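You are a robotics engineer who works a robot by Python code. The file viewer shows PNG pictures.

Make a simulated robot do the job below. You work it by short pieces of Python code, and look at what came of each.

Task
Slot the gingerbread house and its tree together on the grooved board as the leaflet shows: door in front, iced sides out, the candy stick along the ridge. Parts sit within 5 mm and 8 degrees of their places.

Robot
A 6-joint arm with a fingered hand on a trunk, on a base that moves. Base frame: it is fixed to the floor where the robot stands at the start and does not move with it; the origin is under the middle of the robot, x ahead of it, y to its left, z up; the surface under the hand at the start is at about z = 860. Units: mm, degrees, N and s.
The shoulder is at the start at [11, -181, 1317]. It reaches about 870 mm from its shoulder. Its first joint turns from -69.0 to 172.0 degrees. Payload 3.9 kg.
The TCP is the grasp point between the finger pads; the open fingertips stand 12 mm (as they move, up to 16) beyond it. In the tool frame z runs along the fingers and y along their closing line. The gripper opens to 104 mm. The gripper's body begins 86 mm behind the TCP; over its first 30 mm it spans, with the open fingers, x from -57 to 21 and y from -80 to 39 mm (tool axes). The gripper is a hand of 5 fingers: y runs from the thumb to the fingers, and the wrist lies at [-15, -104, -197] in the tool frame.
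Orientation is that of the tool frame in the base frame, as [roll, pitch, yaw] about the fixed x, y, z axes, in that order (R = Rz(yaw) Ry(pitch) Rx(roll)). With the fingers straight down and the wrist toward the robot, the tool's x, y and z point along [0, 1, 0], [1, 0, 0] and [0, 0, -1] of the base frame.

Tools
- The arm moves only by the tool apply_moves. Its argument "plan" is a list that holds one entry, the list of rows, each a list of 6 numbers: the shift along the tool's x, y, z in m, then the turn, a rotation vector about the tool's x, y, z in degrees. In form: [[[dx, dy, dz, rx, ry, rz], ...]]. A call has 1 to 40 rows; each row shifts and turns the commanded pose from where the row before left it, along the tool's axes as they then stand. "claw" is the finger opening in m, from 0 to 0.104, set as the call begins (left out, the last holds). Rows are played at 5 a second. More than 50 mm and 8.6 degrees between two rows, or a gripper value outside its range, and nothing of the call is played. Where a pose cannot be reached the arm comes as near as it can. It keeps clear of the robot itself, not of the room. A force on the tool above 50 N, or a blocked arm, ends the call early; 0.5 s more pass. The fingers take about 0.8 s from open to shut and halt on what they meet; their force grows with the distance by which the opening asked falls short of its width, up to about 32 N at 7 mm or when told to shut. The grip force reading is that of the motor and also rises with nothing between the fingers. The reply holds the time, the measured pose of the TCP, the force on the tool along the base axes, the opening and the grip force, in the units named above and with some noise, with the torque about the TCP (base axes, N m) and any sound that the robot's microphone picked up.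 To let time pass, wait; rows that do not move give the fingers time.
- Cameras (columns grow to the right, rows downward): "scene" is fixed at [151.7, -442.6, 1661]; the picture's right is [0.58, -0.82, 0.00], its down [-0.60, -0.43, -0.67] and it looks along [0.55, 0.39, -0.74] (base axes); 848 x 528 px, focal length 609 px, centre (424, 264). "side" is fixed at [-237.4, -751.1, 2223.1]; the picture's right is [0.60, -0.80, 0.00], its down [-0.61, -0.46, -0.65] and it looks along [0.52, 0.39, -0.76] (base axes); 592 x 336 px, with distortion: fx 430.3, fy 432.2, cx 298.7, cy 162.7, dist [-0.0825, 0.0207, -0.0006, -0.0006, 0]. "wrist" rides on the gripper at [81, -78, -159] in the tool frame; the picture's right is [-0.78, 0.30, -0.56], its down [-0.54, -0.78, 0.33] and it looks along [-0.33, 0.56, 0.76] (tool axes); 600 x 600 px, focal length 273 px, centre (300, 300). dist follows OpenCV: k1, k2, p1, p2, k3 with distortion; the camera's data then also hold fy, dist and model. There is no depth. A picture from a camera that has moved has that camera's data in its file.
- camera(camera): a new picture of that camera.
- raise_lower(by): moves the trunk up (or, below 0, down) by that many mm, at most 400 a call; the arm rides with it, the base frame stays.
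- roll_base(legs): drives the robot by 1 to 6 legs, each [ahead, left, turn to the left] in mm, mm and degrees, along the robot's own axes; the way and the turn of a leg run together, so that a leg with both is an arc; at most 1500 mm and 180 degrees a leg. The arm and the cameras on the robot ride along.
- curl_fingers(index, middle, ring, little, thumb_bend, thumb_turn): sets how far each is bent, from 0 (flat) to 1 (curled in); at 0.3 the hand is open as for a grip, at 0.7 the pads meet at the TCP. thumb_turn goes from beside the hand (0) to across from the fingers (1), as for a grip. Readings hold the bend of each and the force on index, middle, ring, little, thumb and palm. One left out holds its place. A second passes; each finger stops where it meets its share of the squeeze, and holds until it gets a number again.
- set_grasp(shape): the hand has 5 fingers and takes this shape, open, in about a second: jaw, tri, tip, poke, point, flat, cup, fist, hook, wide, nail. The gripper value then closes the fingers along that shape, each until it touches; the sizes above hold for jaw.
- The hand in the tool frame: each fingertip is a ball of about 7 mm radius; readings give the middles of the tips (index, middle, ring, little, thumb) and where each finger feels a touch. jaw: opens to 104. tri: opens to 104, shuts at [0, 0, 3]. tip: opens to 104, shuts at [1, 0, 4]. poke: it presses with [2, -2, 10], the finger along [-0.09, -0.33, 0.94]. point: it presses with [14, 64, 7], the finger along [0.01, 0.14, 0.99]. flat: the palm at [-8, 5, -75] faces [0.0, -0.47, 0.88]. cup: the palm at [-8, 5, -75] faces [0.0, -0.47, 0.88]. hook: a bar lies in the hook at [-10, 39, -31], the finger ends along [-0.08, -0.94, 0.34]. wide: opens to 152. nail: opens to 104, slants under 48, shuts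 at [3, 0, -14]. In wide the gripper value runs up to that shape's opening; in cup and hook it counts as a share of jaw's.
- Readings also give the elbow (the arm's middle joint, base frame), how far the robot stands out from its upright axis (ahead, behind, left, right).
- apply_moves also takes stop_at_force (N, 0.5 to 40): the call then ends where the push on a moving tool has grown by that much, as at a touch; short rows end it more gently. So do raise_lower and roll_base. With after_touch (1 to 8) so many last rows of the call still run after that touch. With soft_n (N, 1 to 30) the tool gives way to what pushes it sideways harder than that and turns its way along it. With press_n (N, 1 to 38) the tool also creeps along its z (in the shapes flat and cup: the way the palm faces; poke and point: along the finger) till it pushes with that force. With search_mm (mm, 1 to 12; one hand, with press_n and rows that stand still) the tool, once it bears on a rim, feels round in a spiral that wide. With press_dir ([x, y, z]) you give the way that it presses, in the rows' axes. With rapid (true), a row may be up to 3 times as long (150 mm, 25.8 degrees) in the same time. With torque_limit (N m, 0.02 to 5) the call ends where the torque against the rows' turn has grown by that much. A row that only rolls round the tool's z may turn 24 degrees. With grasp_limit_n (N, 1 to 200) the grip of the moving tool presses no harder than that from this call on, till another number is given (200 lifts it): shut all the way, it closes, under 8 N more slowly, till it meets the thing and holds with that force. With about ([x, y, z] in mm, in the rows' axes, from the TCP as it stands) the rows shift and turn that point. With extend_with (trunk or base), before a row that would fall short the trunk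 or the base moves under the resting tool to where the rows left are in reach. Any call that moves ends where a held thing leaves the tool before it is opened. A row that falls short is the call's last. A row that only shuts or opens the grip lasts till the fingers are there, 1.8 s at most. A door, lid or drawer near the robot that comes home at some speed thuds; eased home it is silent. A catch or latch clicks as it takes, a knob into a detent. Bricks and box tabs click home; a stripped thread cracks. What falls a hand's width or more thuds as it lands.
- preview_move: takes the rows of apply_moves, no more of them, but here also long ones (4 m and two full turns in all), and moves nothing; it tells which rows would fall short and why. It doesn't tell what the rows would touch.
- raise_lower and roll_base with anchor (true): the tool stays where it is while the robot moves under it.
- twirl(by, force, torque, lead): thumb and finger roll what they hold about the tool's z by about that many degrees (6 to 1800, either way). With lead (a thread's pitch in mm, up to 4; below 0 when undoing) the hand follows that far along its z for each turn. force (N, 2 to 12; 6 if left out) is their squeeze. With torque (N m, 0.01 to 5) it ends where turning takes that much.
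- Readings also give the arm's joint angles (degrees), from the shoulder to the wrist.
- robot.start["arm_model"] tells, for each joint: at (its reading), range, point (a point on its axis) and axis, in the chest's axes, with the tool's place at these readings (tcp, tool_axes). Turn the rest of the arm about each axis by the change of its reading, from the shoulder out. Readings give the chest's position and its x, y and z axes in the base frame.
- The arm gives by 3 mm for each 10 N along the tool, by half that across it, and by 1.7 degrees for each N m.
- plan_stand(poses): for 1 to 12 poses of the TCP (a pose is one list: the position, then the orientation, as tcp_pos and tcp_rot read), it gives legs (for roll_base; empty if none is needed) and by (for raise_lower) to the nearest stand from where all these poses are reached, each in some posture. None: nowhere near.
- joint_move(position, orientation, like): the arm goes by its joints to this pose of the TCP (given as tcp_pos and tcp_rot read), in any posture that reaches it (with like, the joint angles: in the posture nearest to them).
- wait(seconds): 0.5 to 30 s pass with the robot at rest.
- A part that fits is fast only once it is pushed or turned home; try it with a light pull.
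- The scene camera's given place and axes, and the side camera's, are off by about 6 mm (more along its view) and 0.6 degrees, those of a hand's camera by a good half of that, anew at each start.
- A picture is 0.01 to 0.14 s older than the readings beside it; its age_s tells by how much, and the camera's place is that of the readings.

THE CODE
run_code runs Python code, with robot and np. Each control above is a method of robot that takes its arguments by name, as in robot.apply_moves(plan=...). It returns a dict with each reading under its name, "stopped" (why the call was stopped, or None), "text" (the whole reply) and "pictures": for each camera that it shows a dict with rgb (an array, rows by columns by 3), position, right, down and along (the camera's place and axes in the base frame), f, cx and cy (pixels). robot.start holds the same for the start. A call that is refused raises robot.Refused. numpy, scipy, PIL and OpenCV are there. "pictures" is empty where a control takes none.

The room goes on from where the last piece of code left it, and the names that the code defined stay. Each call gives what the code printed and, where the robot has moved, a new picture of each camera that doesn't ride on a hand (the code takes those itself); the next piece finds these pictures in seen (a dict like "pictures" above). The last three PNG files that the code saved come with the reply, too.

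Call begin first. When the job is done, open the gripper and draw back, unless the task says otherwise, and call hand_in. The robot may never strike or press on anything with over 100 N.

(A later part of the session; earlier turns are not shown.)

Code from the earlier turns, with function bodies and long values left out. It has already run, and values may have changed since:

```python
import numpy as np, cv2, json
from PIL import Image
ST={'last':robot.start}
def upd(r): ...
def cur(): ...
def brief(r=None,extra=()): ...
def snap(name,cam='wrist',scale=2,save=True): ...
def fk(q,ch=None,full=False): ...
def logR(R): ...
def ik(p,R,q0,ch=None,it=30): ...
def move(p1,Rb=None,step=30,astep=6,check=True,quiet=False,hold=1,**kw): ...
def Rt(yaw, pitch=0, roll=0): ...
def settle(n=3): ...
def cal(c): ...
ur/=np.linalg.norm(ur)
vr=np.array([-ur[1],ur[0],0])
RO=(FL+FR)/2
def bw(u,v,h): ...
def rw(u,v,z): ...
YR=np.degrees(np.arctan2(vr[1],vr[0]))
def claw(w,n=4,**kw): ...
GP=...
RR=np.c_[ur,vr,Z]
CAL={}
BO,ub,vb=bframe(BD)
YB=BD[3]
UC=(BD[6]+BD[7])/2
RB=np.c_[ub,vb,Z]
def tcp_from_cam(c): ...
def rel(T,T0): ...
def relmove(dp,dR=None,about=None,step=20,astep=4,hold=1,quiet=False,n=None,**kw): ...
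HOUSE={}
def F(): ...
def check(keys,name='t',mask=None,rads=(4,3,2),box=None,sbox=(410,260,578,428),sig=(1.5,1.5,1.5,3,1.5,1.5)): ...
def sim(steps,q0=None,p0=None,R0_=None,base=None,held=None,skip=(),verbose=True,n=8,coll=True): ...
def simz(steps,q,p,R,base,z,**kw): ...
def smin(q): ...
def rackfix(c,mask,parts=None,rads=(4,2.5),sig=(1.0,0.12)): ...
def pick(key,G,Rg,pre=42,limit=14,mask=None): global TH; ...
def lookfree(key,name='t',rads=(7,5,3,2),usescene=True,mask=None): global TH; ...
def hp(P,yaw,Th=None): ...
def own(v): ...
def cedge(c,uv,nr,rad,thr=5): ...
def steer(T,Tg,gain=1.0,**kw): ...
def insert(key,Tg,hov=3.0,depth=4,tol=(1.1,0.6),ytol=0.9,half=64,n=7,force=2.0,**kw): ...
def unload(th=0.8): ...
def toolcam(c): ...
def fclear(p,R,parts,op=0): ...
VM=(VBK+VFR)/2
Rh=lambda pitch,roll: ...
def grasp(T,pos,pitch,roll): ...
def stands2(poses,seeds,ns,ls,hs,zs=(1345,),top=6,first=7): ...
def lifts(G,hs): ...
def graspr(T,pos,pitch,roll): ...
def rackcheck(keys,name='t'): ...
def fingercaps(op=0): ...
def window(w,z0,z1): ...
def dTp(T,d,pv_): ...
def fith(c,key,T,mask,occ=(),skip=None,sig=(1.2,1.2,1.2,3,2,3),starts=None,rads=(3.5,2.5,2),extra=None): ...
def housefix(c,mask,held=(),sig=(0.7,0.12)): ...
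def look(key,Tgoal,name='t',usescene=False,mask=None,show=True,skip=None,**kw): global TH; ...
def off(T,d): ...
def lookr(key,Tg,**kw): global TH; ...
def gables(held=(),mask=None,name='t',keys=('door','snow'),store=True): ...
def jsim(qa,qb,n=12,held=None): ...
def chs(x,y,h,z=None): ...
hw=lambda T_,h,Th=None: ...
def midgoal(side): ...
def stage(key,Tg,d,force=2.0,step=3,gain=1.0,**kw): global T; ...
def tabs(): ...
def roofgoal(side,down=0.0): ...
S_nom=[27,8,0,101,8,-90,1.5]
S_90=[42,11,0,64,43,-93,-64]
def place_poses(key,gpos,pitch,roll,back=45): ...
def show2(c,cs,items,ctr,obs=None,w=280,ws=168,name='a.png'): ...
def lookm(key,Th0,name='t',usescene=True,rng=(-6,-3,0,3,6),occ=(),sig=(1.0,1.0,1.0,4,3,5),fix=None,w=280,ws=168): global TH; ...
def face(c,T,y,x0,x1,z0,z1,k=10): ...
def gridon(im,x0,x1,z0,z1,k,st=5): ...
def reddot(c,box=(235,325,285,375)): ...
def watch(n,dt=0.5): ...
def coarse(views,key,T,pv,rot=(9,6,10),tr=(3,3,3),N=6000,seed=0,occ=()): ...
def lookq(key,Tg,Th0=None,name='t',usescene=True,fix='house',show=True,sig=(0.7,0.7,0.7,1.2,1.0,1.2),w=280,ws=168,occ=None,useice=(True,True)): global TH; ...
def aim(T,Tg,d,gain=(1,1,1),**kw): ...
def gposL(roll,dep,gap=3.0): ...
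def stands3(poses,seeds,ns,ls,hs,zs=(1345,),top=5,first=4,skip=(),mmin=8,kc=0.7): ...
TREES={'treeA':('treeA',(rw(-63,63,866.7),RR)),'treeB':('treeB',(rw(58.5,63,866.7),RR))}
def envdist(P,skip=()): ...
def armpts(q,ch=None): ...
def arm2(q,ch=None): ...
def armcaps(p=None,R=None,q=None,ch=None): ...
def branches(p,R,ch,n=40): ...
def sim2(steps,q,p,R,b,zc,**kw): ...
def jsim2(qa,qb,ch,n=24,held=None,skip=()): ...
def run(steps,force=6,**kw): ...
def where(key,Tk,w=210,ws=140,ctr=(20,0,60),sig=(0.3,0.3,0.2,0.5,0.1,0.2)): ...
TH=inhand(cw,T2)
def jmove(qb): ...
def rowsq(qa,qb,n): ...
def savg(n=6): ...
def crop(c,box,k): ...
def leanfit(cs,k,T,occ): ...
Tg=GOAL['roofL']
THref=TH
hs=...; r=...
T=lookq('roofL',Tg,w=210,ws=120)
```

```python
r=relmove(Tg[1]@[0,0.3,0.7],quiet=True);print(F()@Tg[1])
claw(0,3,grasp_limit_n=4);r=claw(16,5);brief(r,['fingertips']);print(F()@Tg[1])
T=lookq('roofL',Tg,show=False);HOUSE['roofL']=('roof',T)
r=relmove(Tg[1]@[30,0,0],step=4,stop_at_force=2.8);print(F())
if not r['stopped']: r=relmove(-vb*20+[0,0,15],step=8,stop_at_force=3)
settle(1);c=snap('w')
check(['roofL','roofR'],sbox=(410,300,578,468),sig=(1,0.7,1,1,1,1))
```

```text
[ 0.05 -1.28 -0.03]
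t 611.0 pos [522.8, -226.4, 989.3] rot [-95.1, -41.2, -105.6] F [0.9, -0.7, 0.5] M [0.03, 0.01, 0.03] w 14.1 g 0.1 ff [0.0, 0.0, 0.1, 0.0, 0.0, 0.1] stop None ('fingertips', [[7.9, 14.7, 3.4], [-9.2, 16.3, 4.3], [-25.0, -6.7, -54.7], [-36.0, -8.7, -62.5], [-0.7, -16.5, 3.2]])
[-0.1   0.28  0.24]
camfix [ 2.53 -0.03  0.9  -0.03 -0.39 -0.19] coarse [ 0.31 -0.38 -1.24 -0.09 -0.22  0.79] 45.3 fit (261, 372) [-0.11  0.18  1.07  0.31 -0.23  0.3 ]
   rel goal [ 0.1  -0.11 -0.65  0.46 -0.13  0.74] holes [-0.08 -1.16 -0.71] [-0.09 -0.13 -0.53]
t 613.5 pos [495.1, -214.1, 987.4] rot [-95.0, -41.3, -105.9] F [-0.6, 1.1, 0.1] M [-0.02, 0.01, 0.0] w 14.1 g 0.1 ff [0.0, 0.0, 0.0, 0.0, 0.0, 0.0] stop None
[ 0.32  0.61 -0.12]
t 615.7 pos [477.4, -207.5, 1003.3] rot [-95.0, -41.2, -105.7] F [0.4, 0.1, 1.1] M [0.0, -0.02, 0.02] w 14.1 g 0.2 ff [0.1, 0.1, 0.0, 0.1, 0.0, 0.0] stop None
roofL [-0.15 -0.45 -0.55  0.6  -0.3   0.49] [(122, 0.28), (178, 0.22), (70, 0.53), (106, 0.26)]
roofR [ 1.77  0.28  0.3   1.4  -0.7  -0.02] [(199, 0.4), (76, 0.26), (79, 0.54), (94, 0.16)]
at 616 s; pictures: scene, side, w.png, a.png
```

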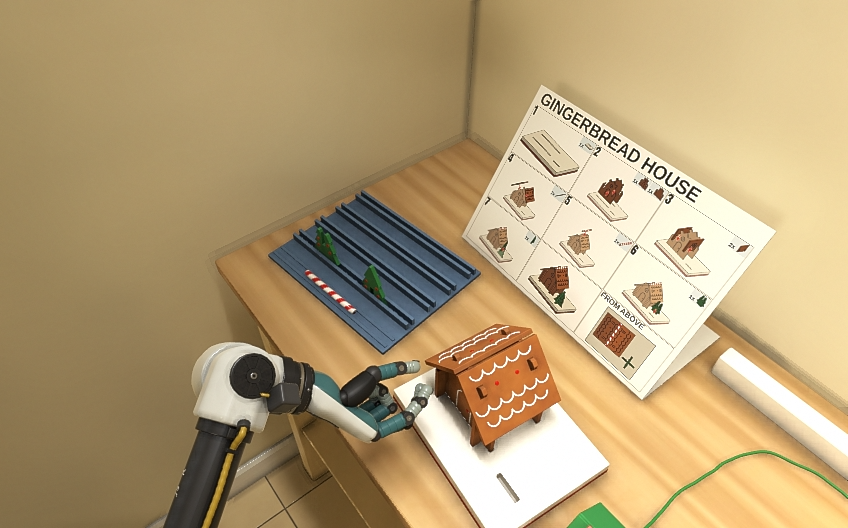

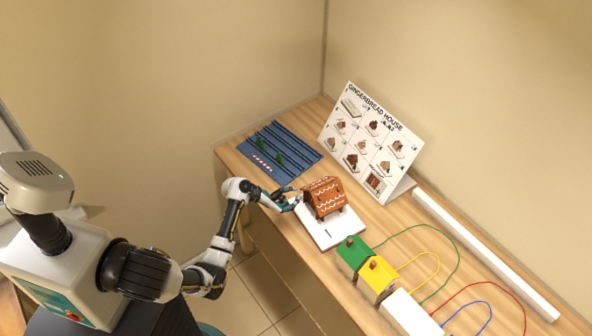

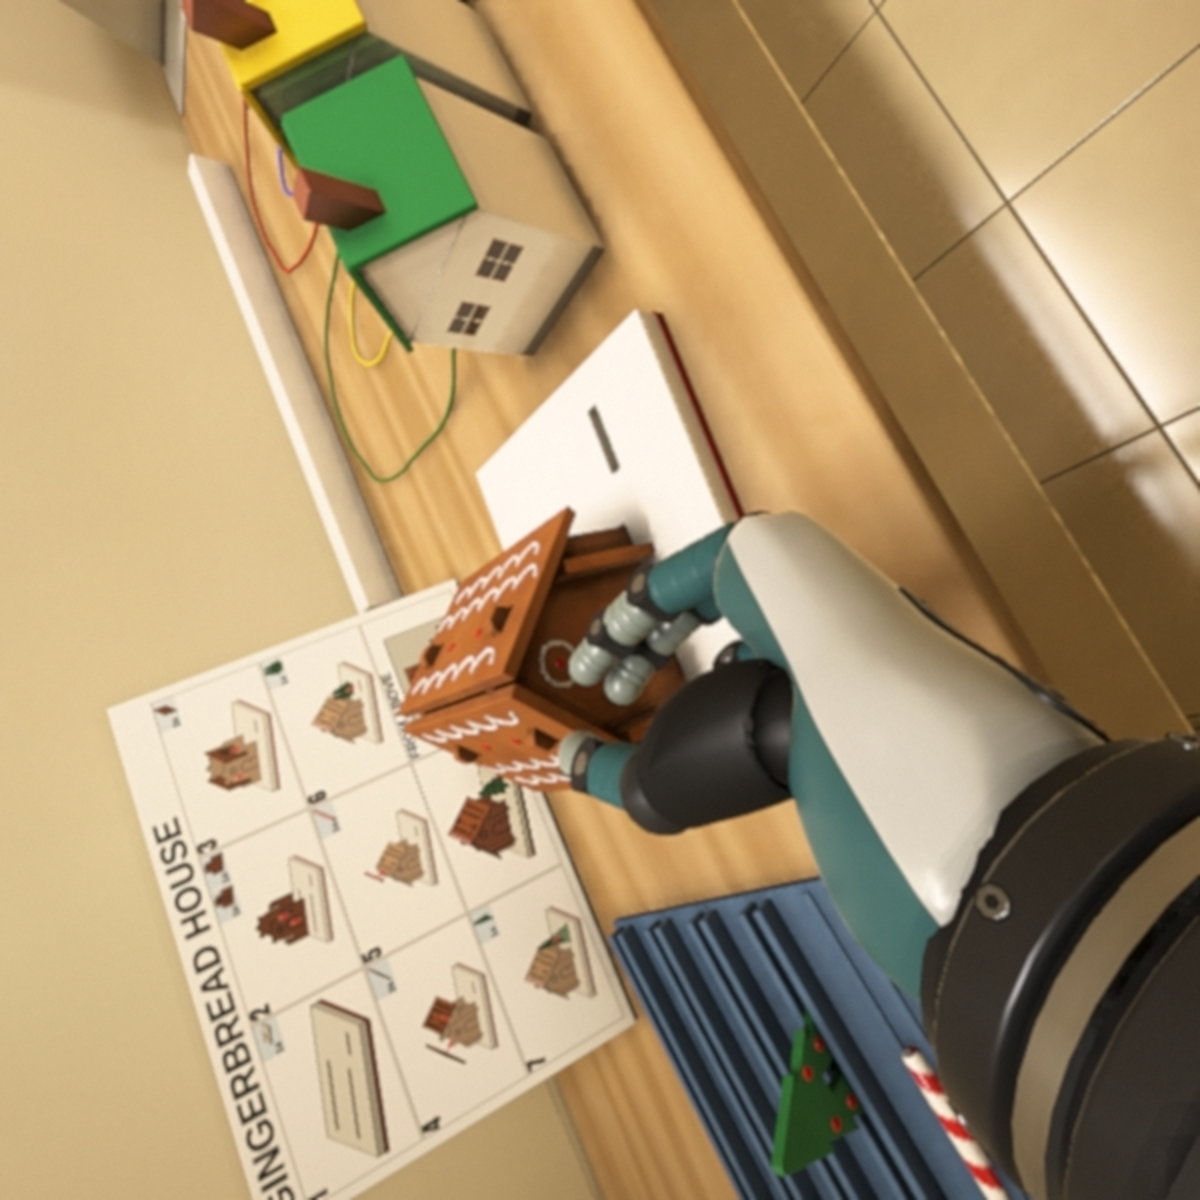

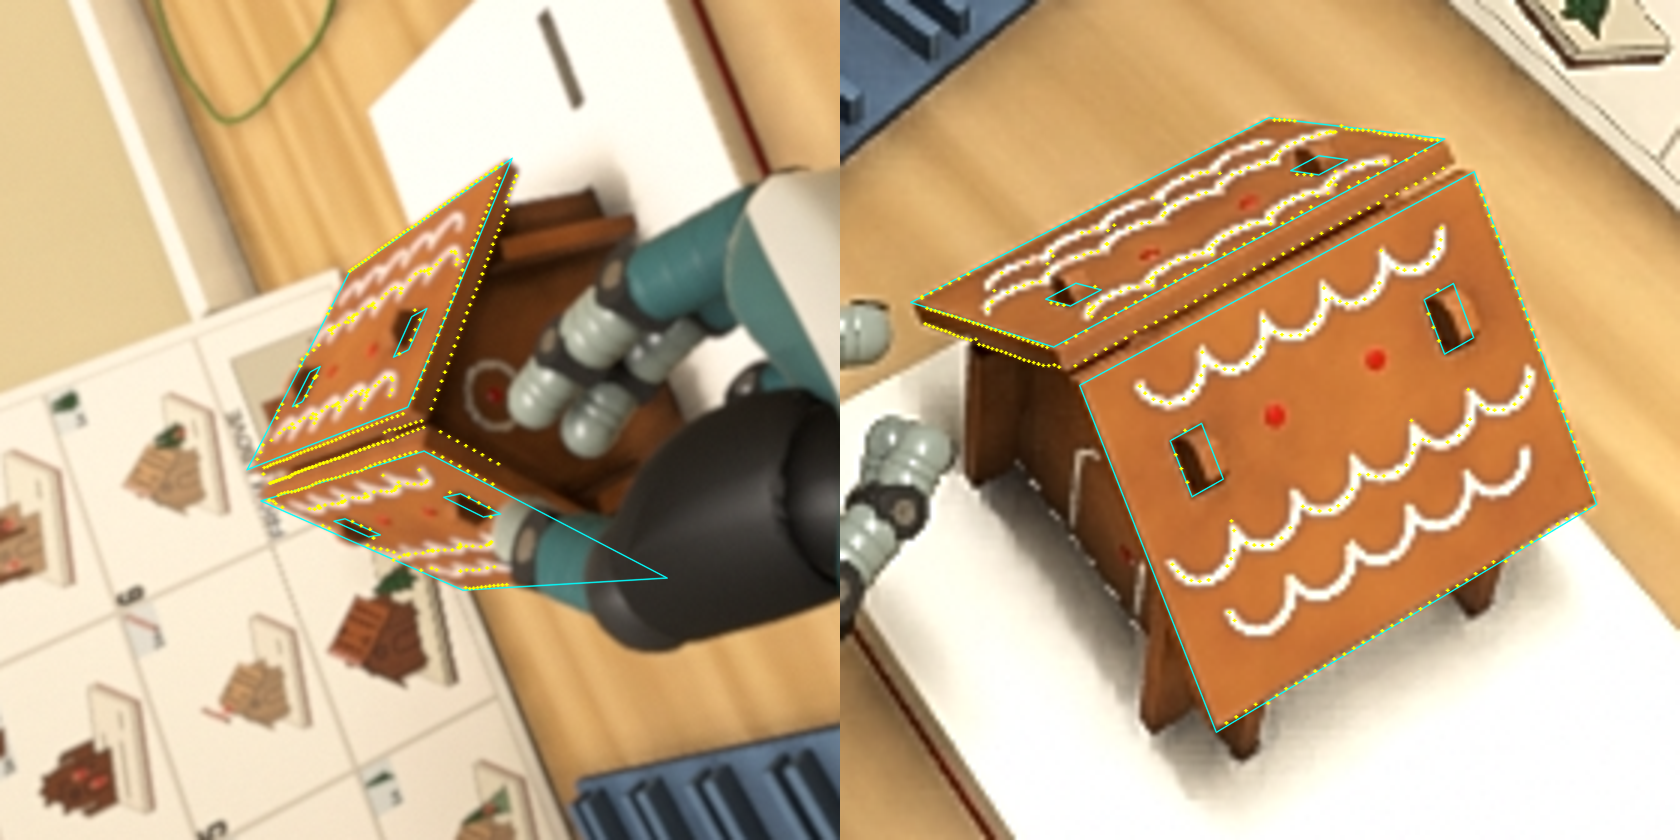

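```python
SC2=savg(10);CAL['sfree2']=SC2
p,R=cur();sim([('m',p+[0,0,90],R)]);r=move(p+[0,0,90],R,stop_at_force=5)
qa=np.array(ST['last']['joint angles'])
qn,e=ik(np.array([520,0,1080.]),Rt(-9,10,0),np.array([30,15,0,95,8,-80,20.]));print(qn,e)
qm=np.array([28,16,0,85,80,-30,30.])
print(jsim2(qa,qm,None),jsim2(qm,qn,None))
print(robot.preview_move(plan=[rowsq(qa,qm,24)+rowsq(qm,qn,16)])['text'][:100])
```

```text
m [ 477. -208. 1093.] q [24, 8, 101, 135, 92, 0] margin 23 clear (32.9, 'roofLH', 2)
t 620.5 pos [477.5, -206.3, 1093.9] rot [-95.0, -41.2, -105.7] F [0.2, -0.8, 0.8] M [0.03, -0.01, 0.02] w 14.1 g 0.1 ff [0.1, 0.0, 0.0, 0.1, 0.0, 0.0] stop None ('joint angles', [25.0, 7.5, 0.0, 101.9, 134.7, 92.6, -1.4])
[ 45.88 -12.28   0.    66.66 -34.78 -73.07  32.95] 0.0009179625922469553
(141, 1097, (80.0, 'roofLH', 3), [-48, -41, -26, -11, 2, 9, 7]) (49, 1050, (112.0, 'roofLH', 10), [7, 9, 10, 9, 8, 8, 10])
every row is in reach
fingertips at the last pose, as now bent (base frame): [[535.0, 4.0, 1076.0],
at 620 s; pictures: scene, side
```

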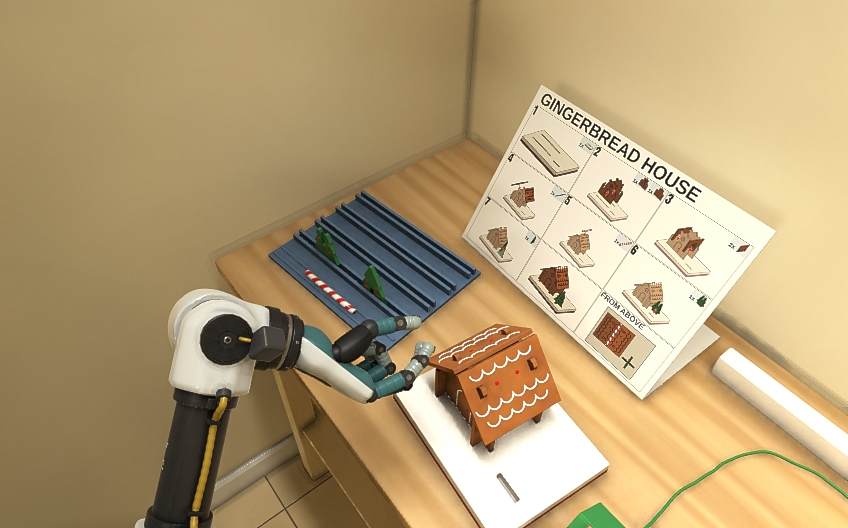

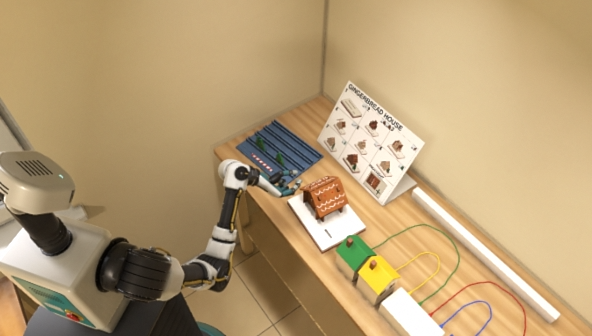

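```python
r=upd(robot.apply_moves(plan=[rowsq(qa,qm,36)+[[0.]*6]*1]));brief(r,['joint angles'])
qa=np.array(ST['last']['joint angles']);qn=np.array([36,10,0,85,10,-75,22.]);print(fk(qn)[0],jsim2(qa,qn,None))
r=upd(robot.apply_moves(plan=[rowsq(qa,qn,20)+[[0.]*6]*1]));brief(r,['joint angles'])
def top(c,z,u0,u1,v0,v1,k=8):
    T_=(rw(0,0,z),np.c_[ur,[0,0,-1],vr]);return gridon(face(c,T_,0,u0,u1,v0,v1,k),u0,u1,v0,v1,k,10)
Image.fromarray(np.vstack([top(cc,873,-80,80,-5,45) for cc in (SC2,CAL['r0'],CAL['r5'],CAL['r4'])])).save('a.png')
```

```text
t 628.3 pos [520.6, -0.3, 1161.0] rot [53.7, -81.5, -151.1] F [-0.4, -0.1, 0.3] M [0.05, 0.0, -0.01] w 14.1 g 0.1 ff [0.1, 0.1, 0.0, 0.0, 0.0, 0.0] stop None ('joint angles', [27.6, 15.7, 0.0, 85.5, 79.3, -30.0, 30.8])
[ 520.57 -100.32 1056.53] (42, 1057, (104.8, 'doorH', 5), [6, 10, 12, 12, 11, 9, 6])
t 632.6 pos [523.3, -103.5, 1053.2] rot [173.2, -16.1, 93.9] F [-0.9, 0.4, -0.4] M [0.0, 0.01, 0.03] w 14.1 g 0.1 ff [0.0, 0.1, 0.0, 0.0, 0.1, 0.0] stop None ('joint angles', [35.9, 9.9, 0.0, 85.0, 9.8, -74.7, 21.8])
at 633 s; pictures: scene, side, a.png
```

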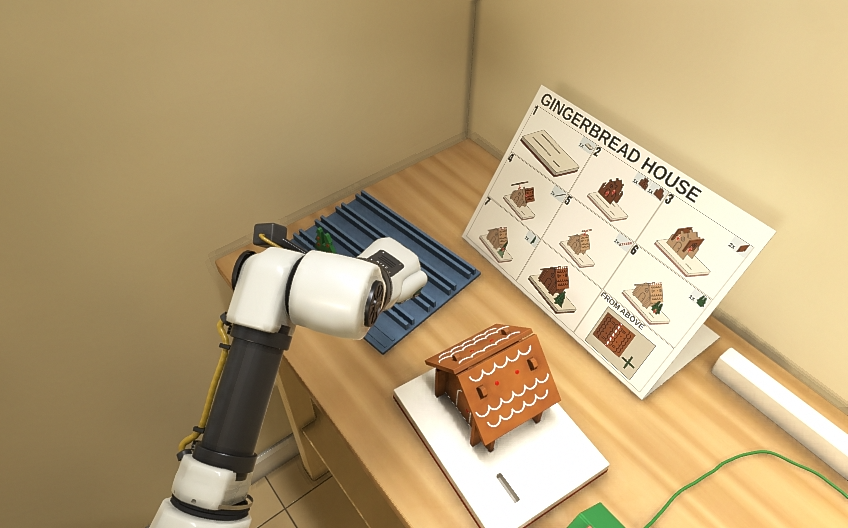

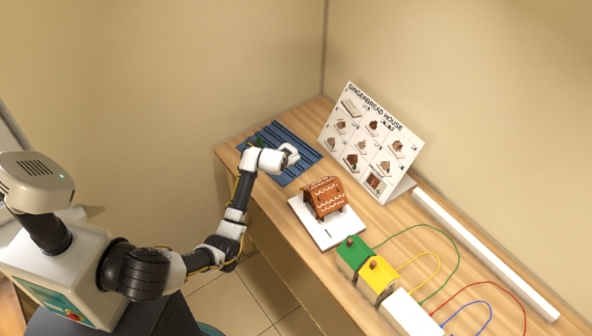

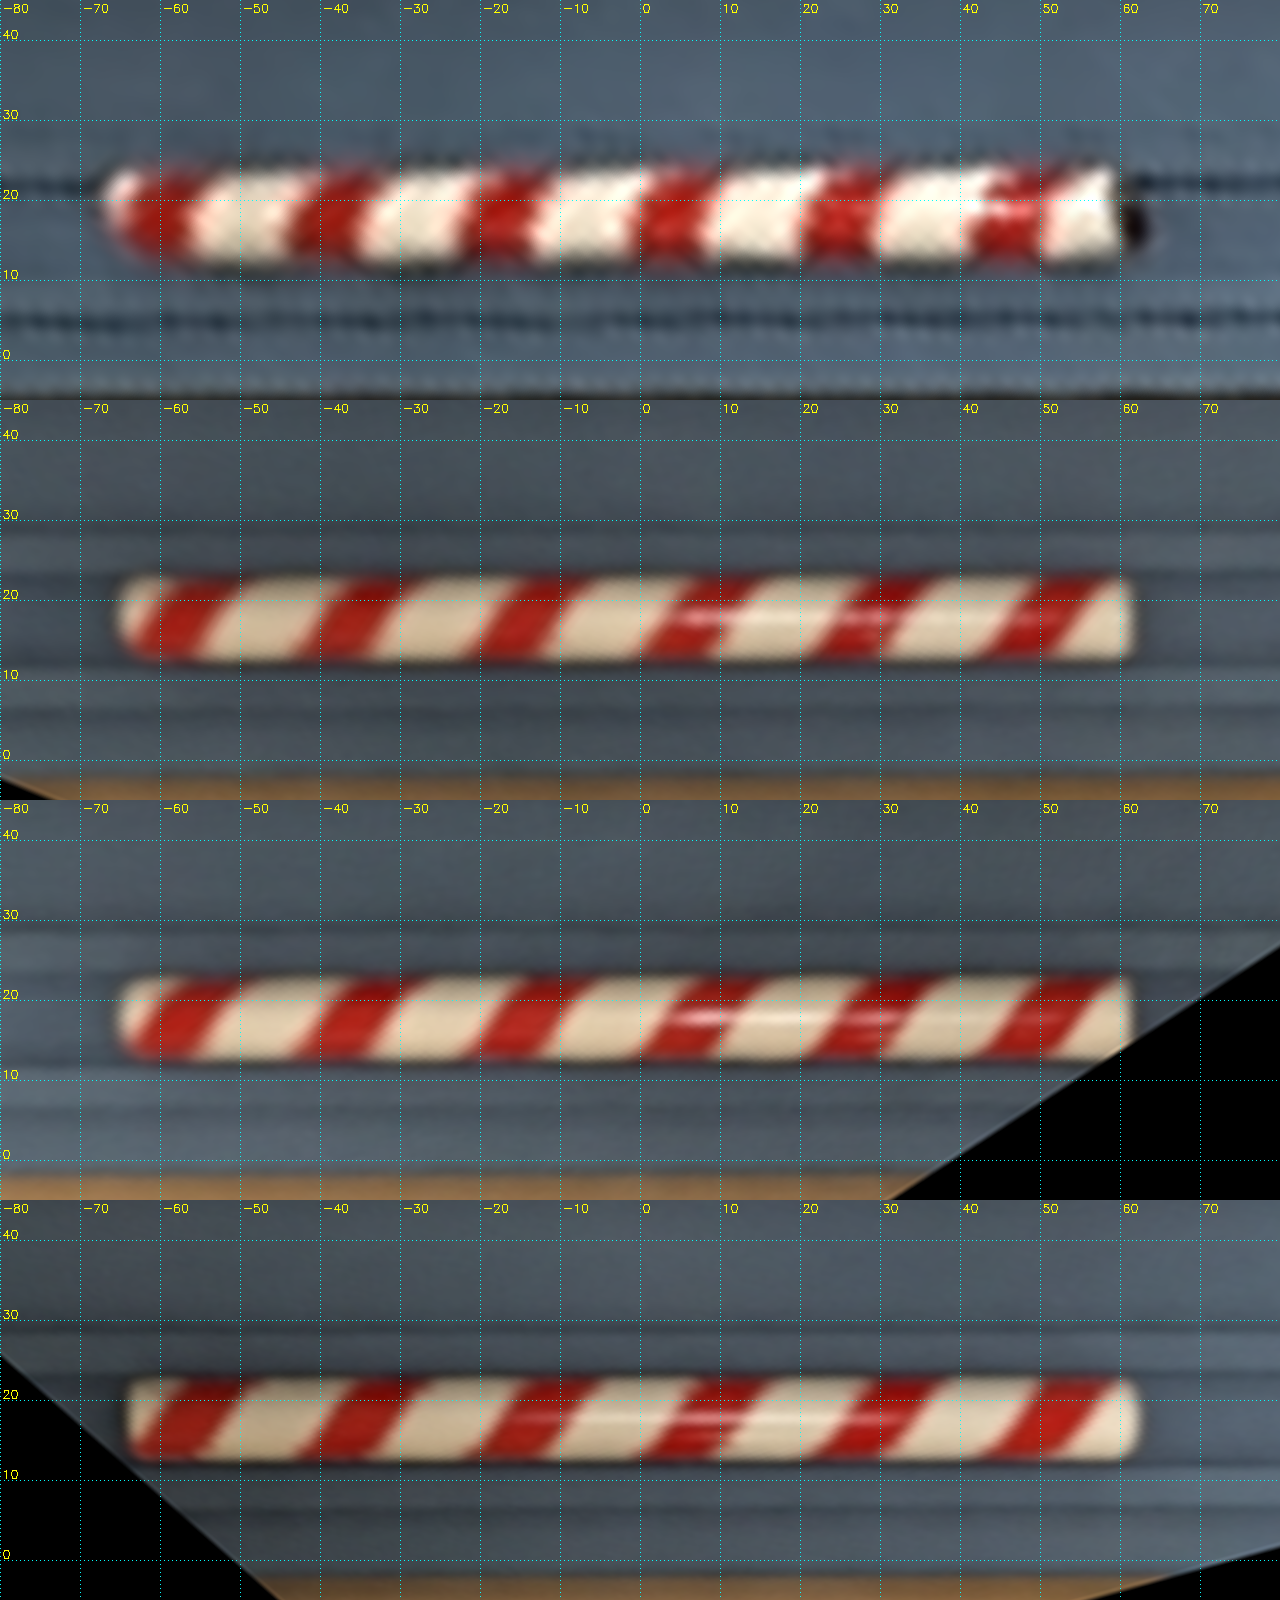

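```python
STK=rw(-1.3,17.7,871.9);Rs=Rt(YR,0,0);Gs=STK+[0,0,8.5]
print(Gs,fclear(Gs,Rs,TREES,8),[fclear(Gs+[0,0,h],Rs,TREES,8) for h in (15,30,45)])
tp=lambda k,x:HOUSE[k][1][0]+HOUSE[k][1][1]@[x,3.5,GP['rh']]
for k in ('roofR','roofL'): print(k,[((tp(k,x)-bw(UC,VM,0))@RB) for x in (-61.8,61.8)])
RID=bw(UC,VM-0.5,126.6);Rp=Rt(YB+90,0,0)
print('pick');o=stands3([(Gs+[0,0,h],Rs) for h in (0,60,170)],[S_nom],(-160,-120,-80,-40,0),(-100,-50,0,50,100),(15,25,35,45),zs=(1345,),top=6,first=7,kc=2)
print('place');o=stands3([(RID+[0,0,h],Rp) for h in (8,40,70)],[S_90],(-160,-120,-80,-40,0),(-100,-50,0,50,100),(0,10,20,30),zs=(1345,),top=6,first=7,kc=2)
```

```text
[593.64  59.57 880.4 ] (15.3, 'treeB', 3) [(19.8, 'treeB', 4), (22.5, 'treeB', 4), (28.2, 'treeB', 4)]
roofR [array([  0.6 , -62.68, 121.1 ]), array([  2.06,  60.91, 122.22])]
roofL [array([ -0.98,  61.67, 120.73]), array([ -2.22, -61.93, 120.45])]
pick
(34, 34, (32.4, 'treeBR', 7), (-160, 0), (-154, 43, 35), 1345, [43, 11, 37, -17, -51, 45])
(33, 33, (32.4, 'treeBR', 7), (-160, 100), (-127, 140, 25), 1345, [37, 9, 48, -12, -54, 34])
(32, 32, (32.4, 'treeBR', 7), (-160, -50), (-168, -5, 45), 1345, [40, 18, 38, -14, -54, 51])
(31, 31, (32.4, 'treeBR', 7), (-120, -100), (-143, -64, 45), 1345, [42, 12, 36, -21, -55, 56])
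(30, 30, (32.4, 'treeBR', 7), (-160, 50), (-141, 92, 35), 1345, [33, 16, 51, -10, -57, 41])
(29, 29, (32.4, 'treeBR', 7), (-160, 100), (-127, 140, 45), 1345, [11, 34, 73, 5, -62, 52])
place
(35, 35, (75.1, 'roofRH', 7), (-40, -100), (-66, -85, 30), 1345, [14, 57, 88, 80, -74, -38])
(34, 34, (75.1, 'roofRH', 7), (0, 0), (0, 0, 20), 1345, [12, 58, 92, 84, -77, -44])
(33, 33, (75.1, 'roofRH', 7), (-80, -50), (-91, -26, 30), 1345, [20, 58, 74, 83, -78, -50])
(28, 28, (75.1, 'roofRH', 7), (-80, -100), (-104, -75, 30), 1345, [27, 50, 74, 73, -81, -47])
(28, 28, (75.1, 'roofRH', 7), (-40, 50), (-25, 59, 20), 1345, [21, 57, 76, 85, -83, -56])
(27, 27, (75.1, 'roofRH', 7), (0, -50), (-14, -48, 20), 1345, [19, 47, 93, 74, -83, -41])
at 633 s; pictures: none, as the robot has not moved
```

```python
steps=[('b',-140,-15,38,'tr'),('m',Gs+[0,0,150],Rs),('m',Gs+[0,0,45],Rs)]
MM,CC_,q,pe,Re=sim(steps);sim([('m',Gs,Rs)],q0=q,p0=pe,R0_=Re,base=(-140,-15,38),skip=('rack','table'))
if MM>8 and CC_[0]>15 and run(steps):
    claw(15,3);settle(1);c=cal(snap('w'));CAL['st1']=c;cs=savg(3)
    Image.fromarray(np.vstack([top(cc,871.9,-80,80,-5,45) for cc in (cs,c)])).save('a.png');print((c['position']-RO)@RR,(cur()[0]-RO)@RR,ST['last']['fingertips'])
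```

```text
b [ 539.  154. 1053.] q [35, 9, 85, 9, -74, 21] margin 33 clear (102.9, 'doorH', 5)
m [ 594.   60. 1030.] q [45, 10, 63, -16, -80, 40] margin 33 clear (91.3, 'treeBR', 3)
m [594.  60. 925.] q [41, 9, 49, -18, -63, 46] margin 33 clear (26.7, 'treeBR', 5)
m [594.  60. 880.] q [42, 9, 38, -21, -54, 50] margin 32 clear (15.6, 'treeBR', 5)
t 634.7 pos [539.9, 147.6, 1053.9] rot [173.3, -16.0, 111.4] F [0.1, 0.3, 0.2] M [-0.01, 0.01, -0.02] w 14.1 g 0.1 ff [0.0, 0.1, 0.0, 0.0, 0.1, 0.0] stop None ('robot x, y, heading', [-147.6, -18.6, 38.0]) ('joint angles', [36.1, 10.1, 0.0, 84.8, 10.1, -74.8, 21.8]) ('elbow', [182.4, -68.4, 1098.6])
t 639.5 pos [595.2, 61.0, 1028.7] rot [179.7, -0.3, 81.3] F [0.4, -0.1, -0.5] M [-0.01, -0.02, -0.02] w 14.1 g 0.1 ff [0.1, 0.0, 0.0, 0.1, 0.0, 0.0] stop None ('joint angles', [45.6, 9.7, 0.0, 62.6, -17.0, -79.5, 40.1])
t 644.1 pos [592.7, 55.8, 924.0] rot [-179.6, 0.3, 81.3] F [-0.2, 0.2, -0.1] M [0.03, 0.0, -0.01] w 14.1 g 0.0 ff [0.1, 0.1, 0.0, 0.0, 0.0, 0.0] stop None ('joint angles', [41.6, 9.1, 0.0, 50.0, -18.8, -64.8, 45.9])
[ -81.85  -60.75 1089.57] [  2.85  17.49 924.2 ] [[7.9, 14.7, 3.4], [-9.0, 15.1, 3.6], [-25.0, -6.7, -54.7], [-36.0, -8.7, -62.5], [0.0, -15.7, 3.3]]
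at 645 s; pictures: scene, side, w.png, a.png
```

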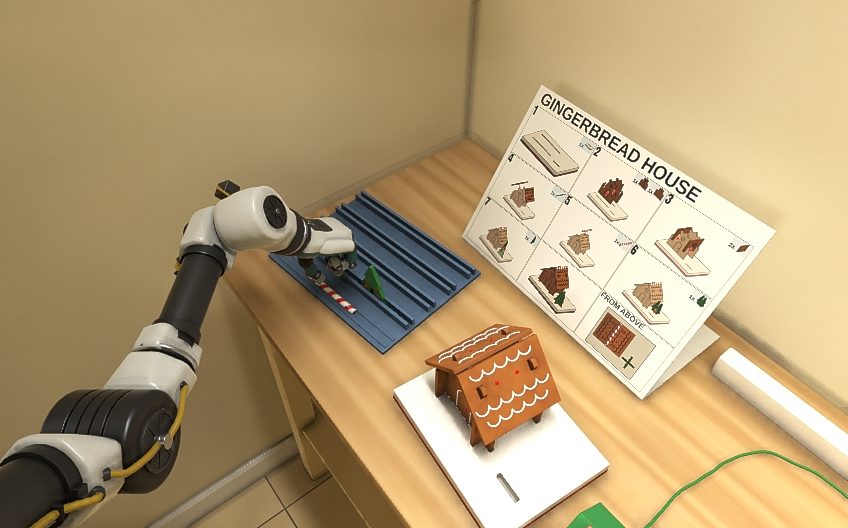

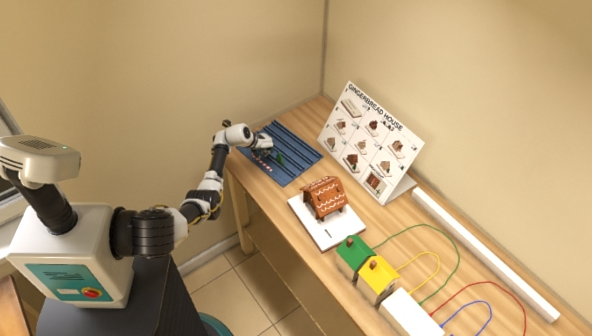

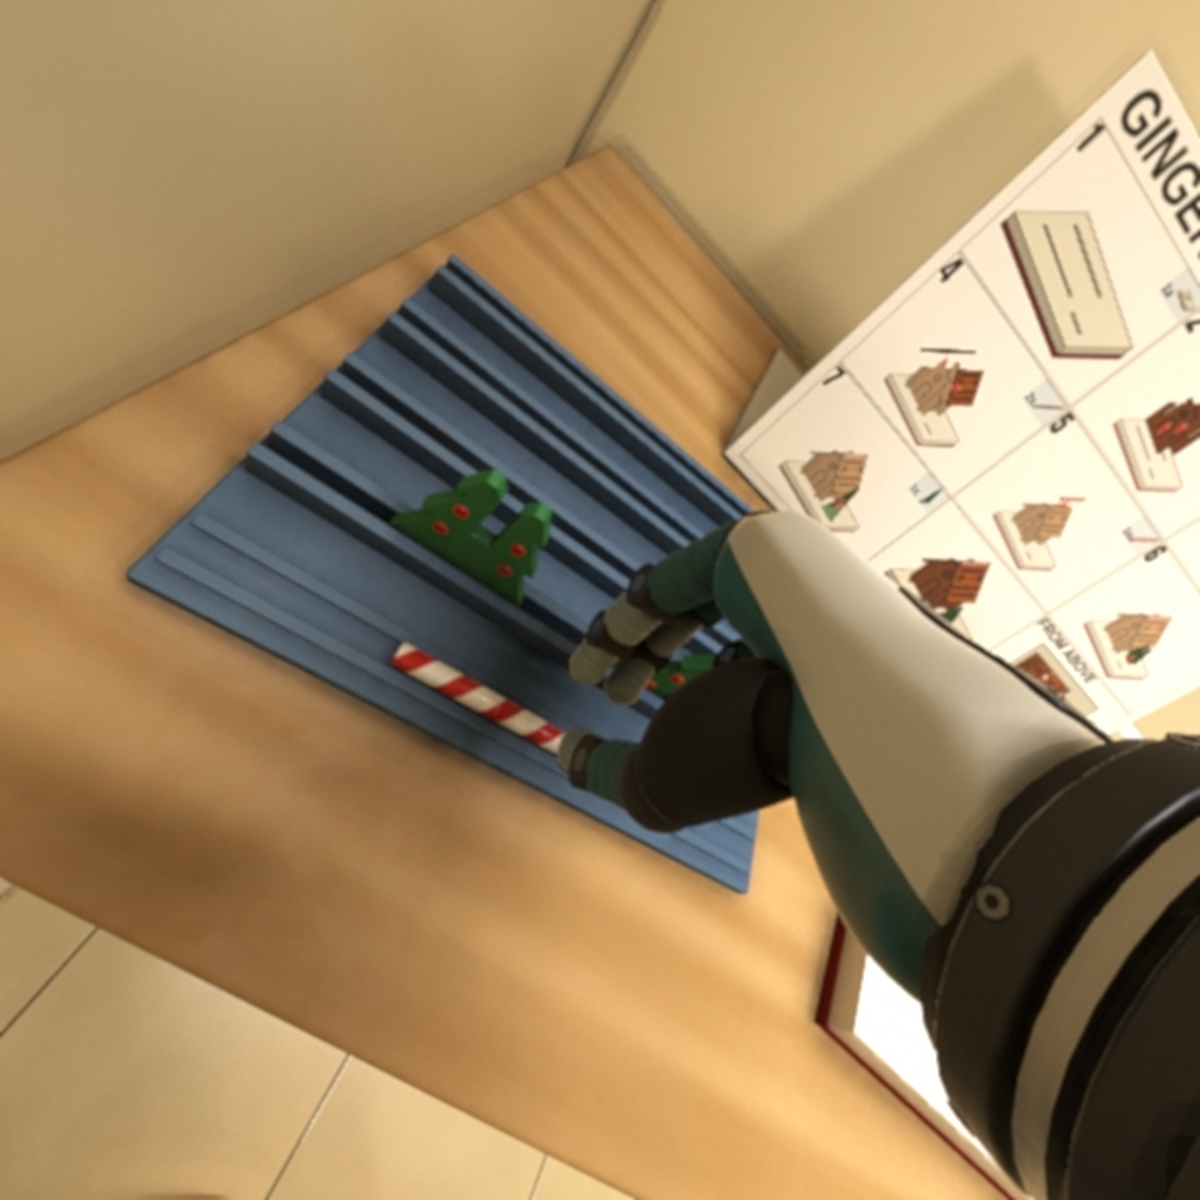

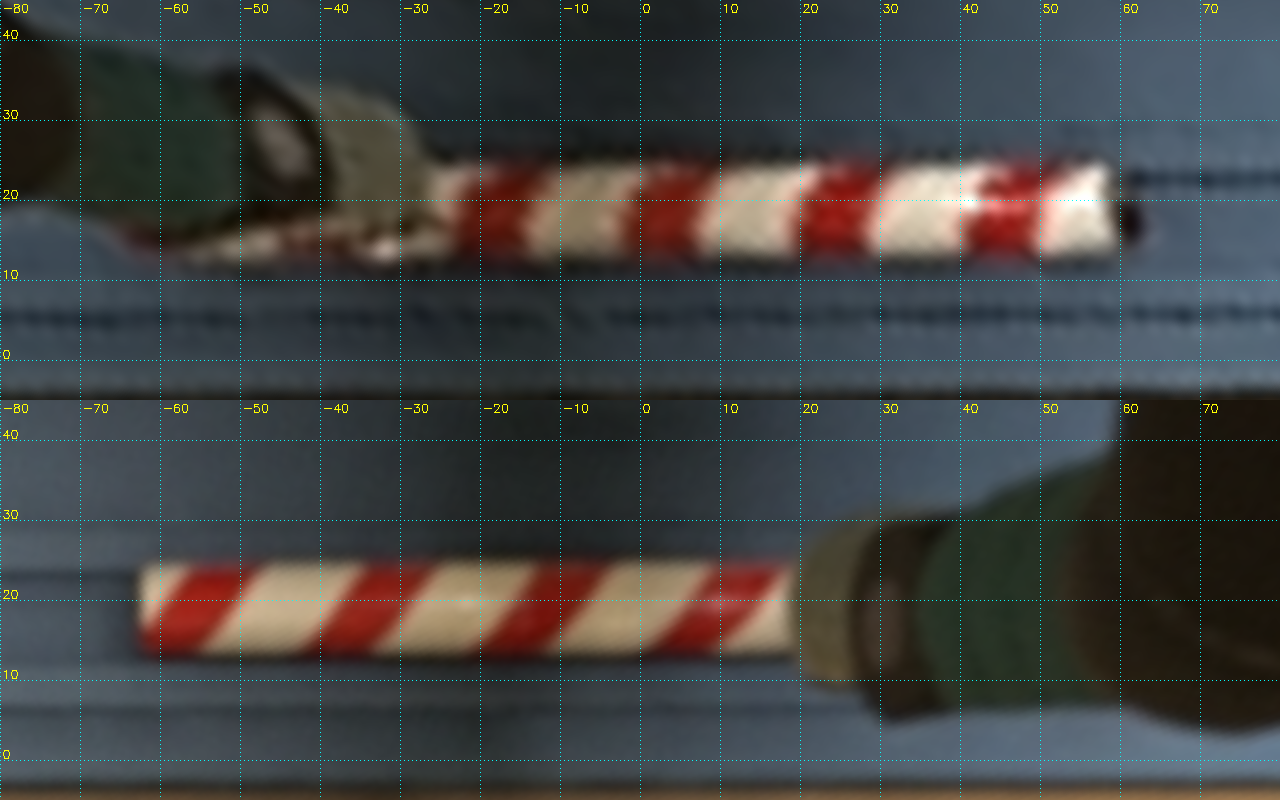

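```python
pe,Re=tcp_from_cam(c);print((pe-RO)@RR,np.degrees(logR(Rs@Re.T)))
tgt=rw(-0.4,18.3,pe[2]);relmove(tgt-pe,Rs@Re.T,quiet=True,hold=0)
r=relmove([0,0,888-pe[2]],step=8,stop_at_force=3);settle(1);c=cal(snap('t',save=False));pe,Re=tcp_from_cam(c);print((pe-RO)@RR,F())
for i in range(14):
    r=relmove([0,0,-1],step=1,quiet=True,hold=3);f_=np.array(r['mean force']);print(i,r['tcp_pos'][2],f_,r['finger forces'])
    if f_[2]>1.0 or max(r['finger forces'])>0.6: break
c=cal(snap('w'));pe,Re=tcp_from_cam(c);print((pe-RO)@RR,r['touch'])
```

```text
[  2.89  17.1  926.74] [ 0.17 -0.4   0.02]
t 648.0 pos [592.2, 61.7, 887.7] rot [179.7, 0.2, 81.4] F [0.0, 0.1, -1.2] M [0.01, 0.01, -0.01] w 13.3 g 0.1 ff [0.0, 0.0, 0.0, 0.0, 0.0, 0.0] stop None
[ -2.26  16.01 887.9 ] [-0.29  0.01  0.52]
0 887.2 [-0.24  0.03  0.17] [0.1, 0.1, 0.0, 0.0, 0.0, 0.1]
1 887.0 [-0.35 -0.15 -0.21] [0.0, 0.1, 0.0, 0.0, 0.0, 0.0]
2 885.9 [ 0.14 -0.25 -0.2 ] [0.0, 0.0, 0.0, 0.0, 0.1, 0.0]
3 885.8 [0.31 0.38 0.08] [0.0, 0.0, 0.1, 0.0, 0.1, 0.0]
4 883.8 [-0.21 -0.09  0.26] [0.1, 0.0, 0.1, 0.0, 0.0, 0.1]
5 882.0 [ 0.03 -0.28  0.08] [0.1, 0.1, 0.1, 0.1, 0.0, 0.1]
6 882.2 [0.51 0.61 1.92] [0.0, 2.2, 0.1, 0.1, 0.0, 0.0]
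[ -1.01  17.03 882.69] [None, [-11.2, 11.8, 11.0], None, None, None]
at 655 s; pictures: scene, side, w.png
```

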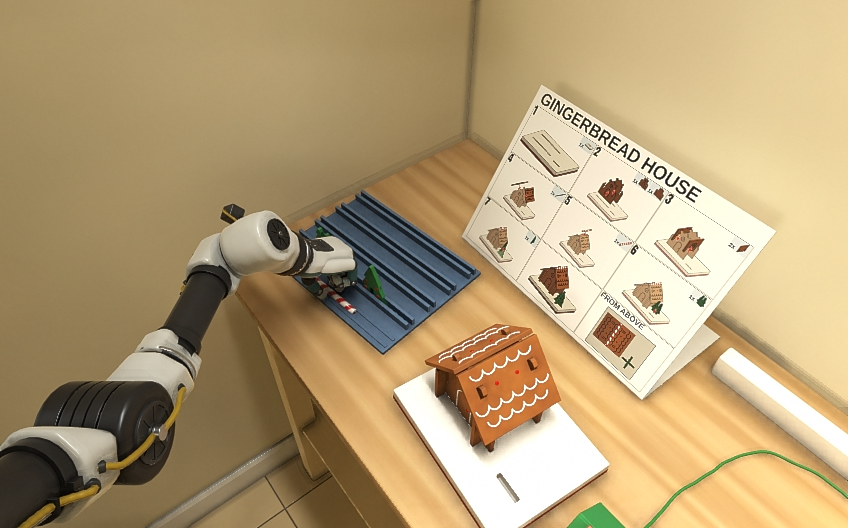

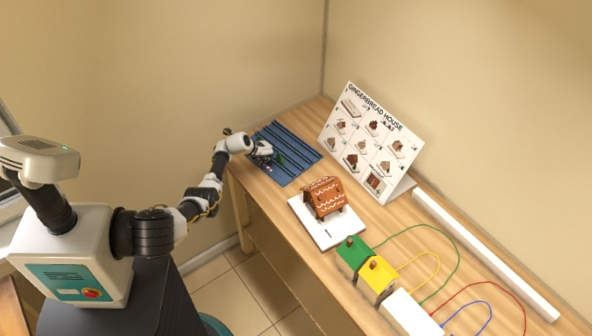

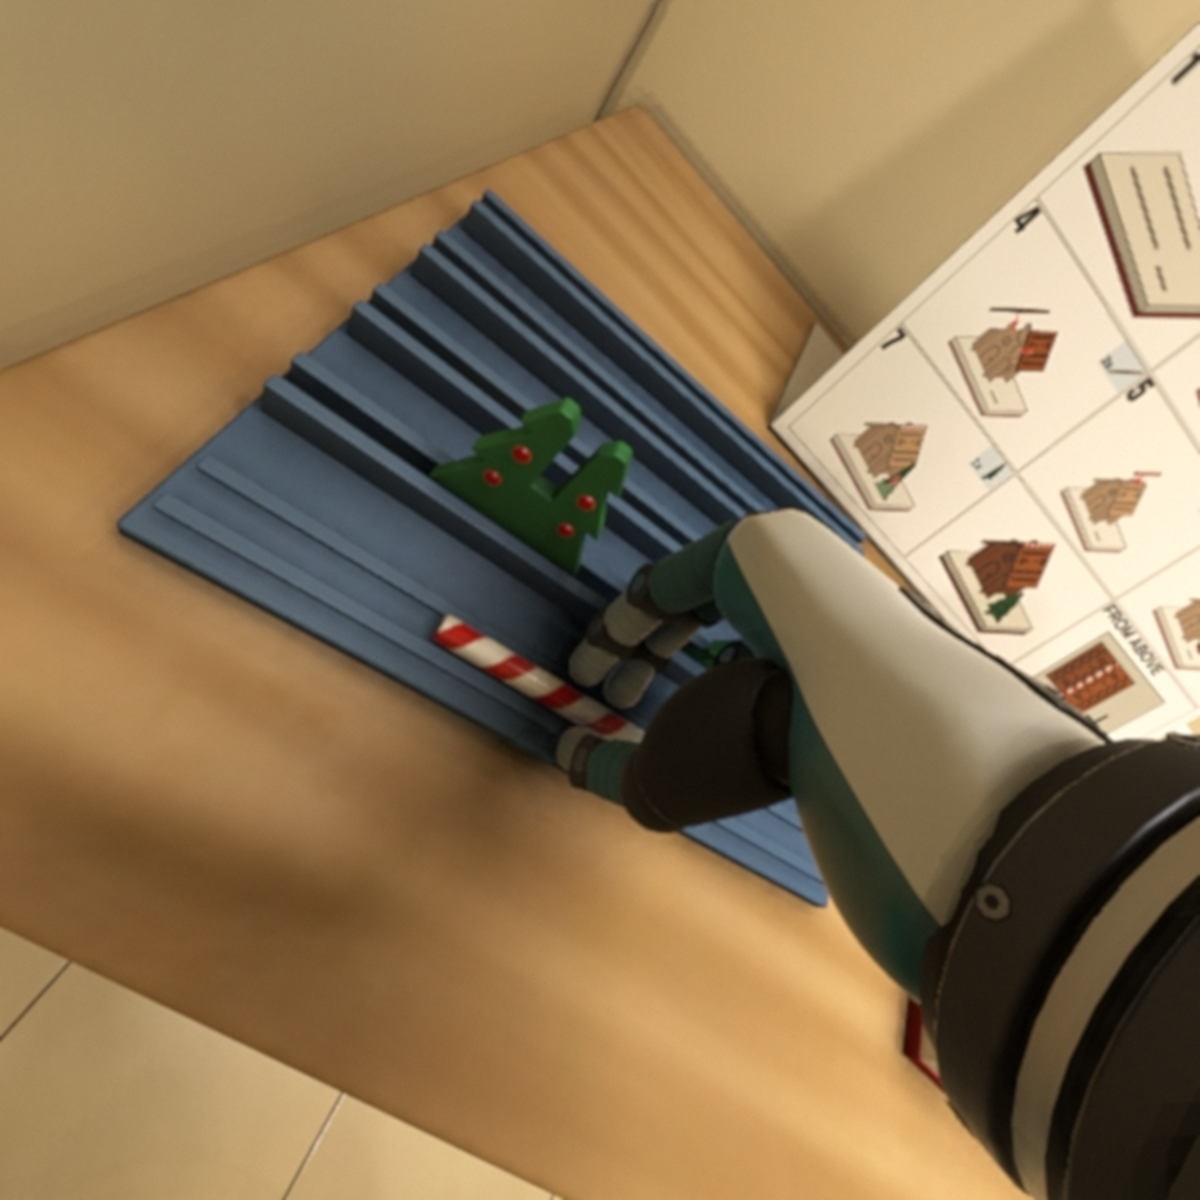

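```python
CAL['st2']=c
r=relmove(vr*0.6+[0,0,1.0],quiet=True,hold=3);print(r['mean force'],r['finger forces'])
r=claw(0,10,grasp_limit_n=8);brief(r,['fingertips','touch','mean force'])
r=relmove([0,0,6],step=2,hold=3);print(r['mean force'],r['touch'])
c=cal(snap('w'));Image.fromarray(crop(c,(200,270,380,420),6)).save('a.png')
```

```text
[0.01, -0.23, 1.79] [0.0, 0.9, 0.1, 0.1, 0.0, 0.0]
t 658.9 pos [592.5, 58.4, 882.4] rot [179.7, 0.2, 81.4] F [0.9, 0.7, 1.7] M [0.01, -0.02, -0.04] w 7.4 g 5.8 ff [2.9, 0.8, 0.1, 0.1, 3.9, 0.0] stop None ('fingertips', [[9.4, 10.3, 3.8], [-9.2, 10.2, 2.2], [-24.4, -5.5, -62.3], [-35.9, -7.3, -67.7], [0.0, -7.1, 2.0]]) ('touch', [[13.2, 11.5, 11.3], [-8.7, 5.0, 6.3], None, None, [0.9, -3.8, 6.7]]) ('mean force', [0.64, 0.18, 0.96])
t 660.3 pos [593.6, 60.7, 888.0] rot [179.7, 0.2, 81.4] F [-0.2, 0.1, 0.8] M [0.0, -0.02, -0.07] w 0.2 g 5.3 ff [0.1, 0.4, 0.1, 0.0, 0.0, 0.0] stop stopped in row 5: the held thing left the tool; the commanded pose is now the measured one
[-0.54, 0.11, -0.54] [None, [-4.1, 1.7, 7.2], None, None, None]
at 660 s; pictures: scene, side, w.png, a.png
```

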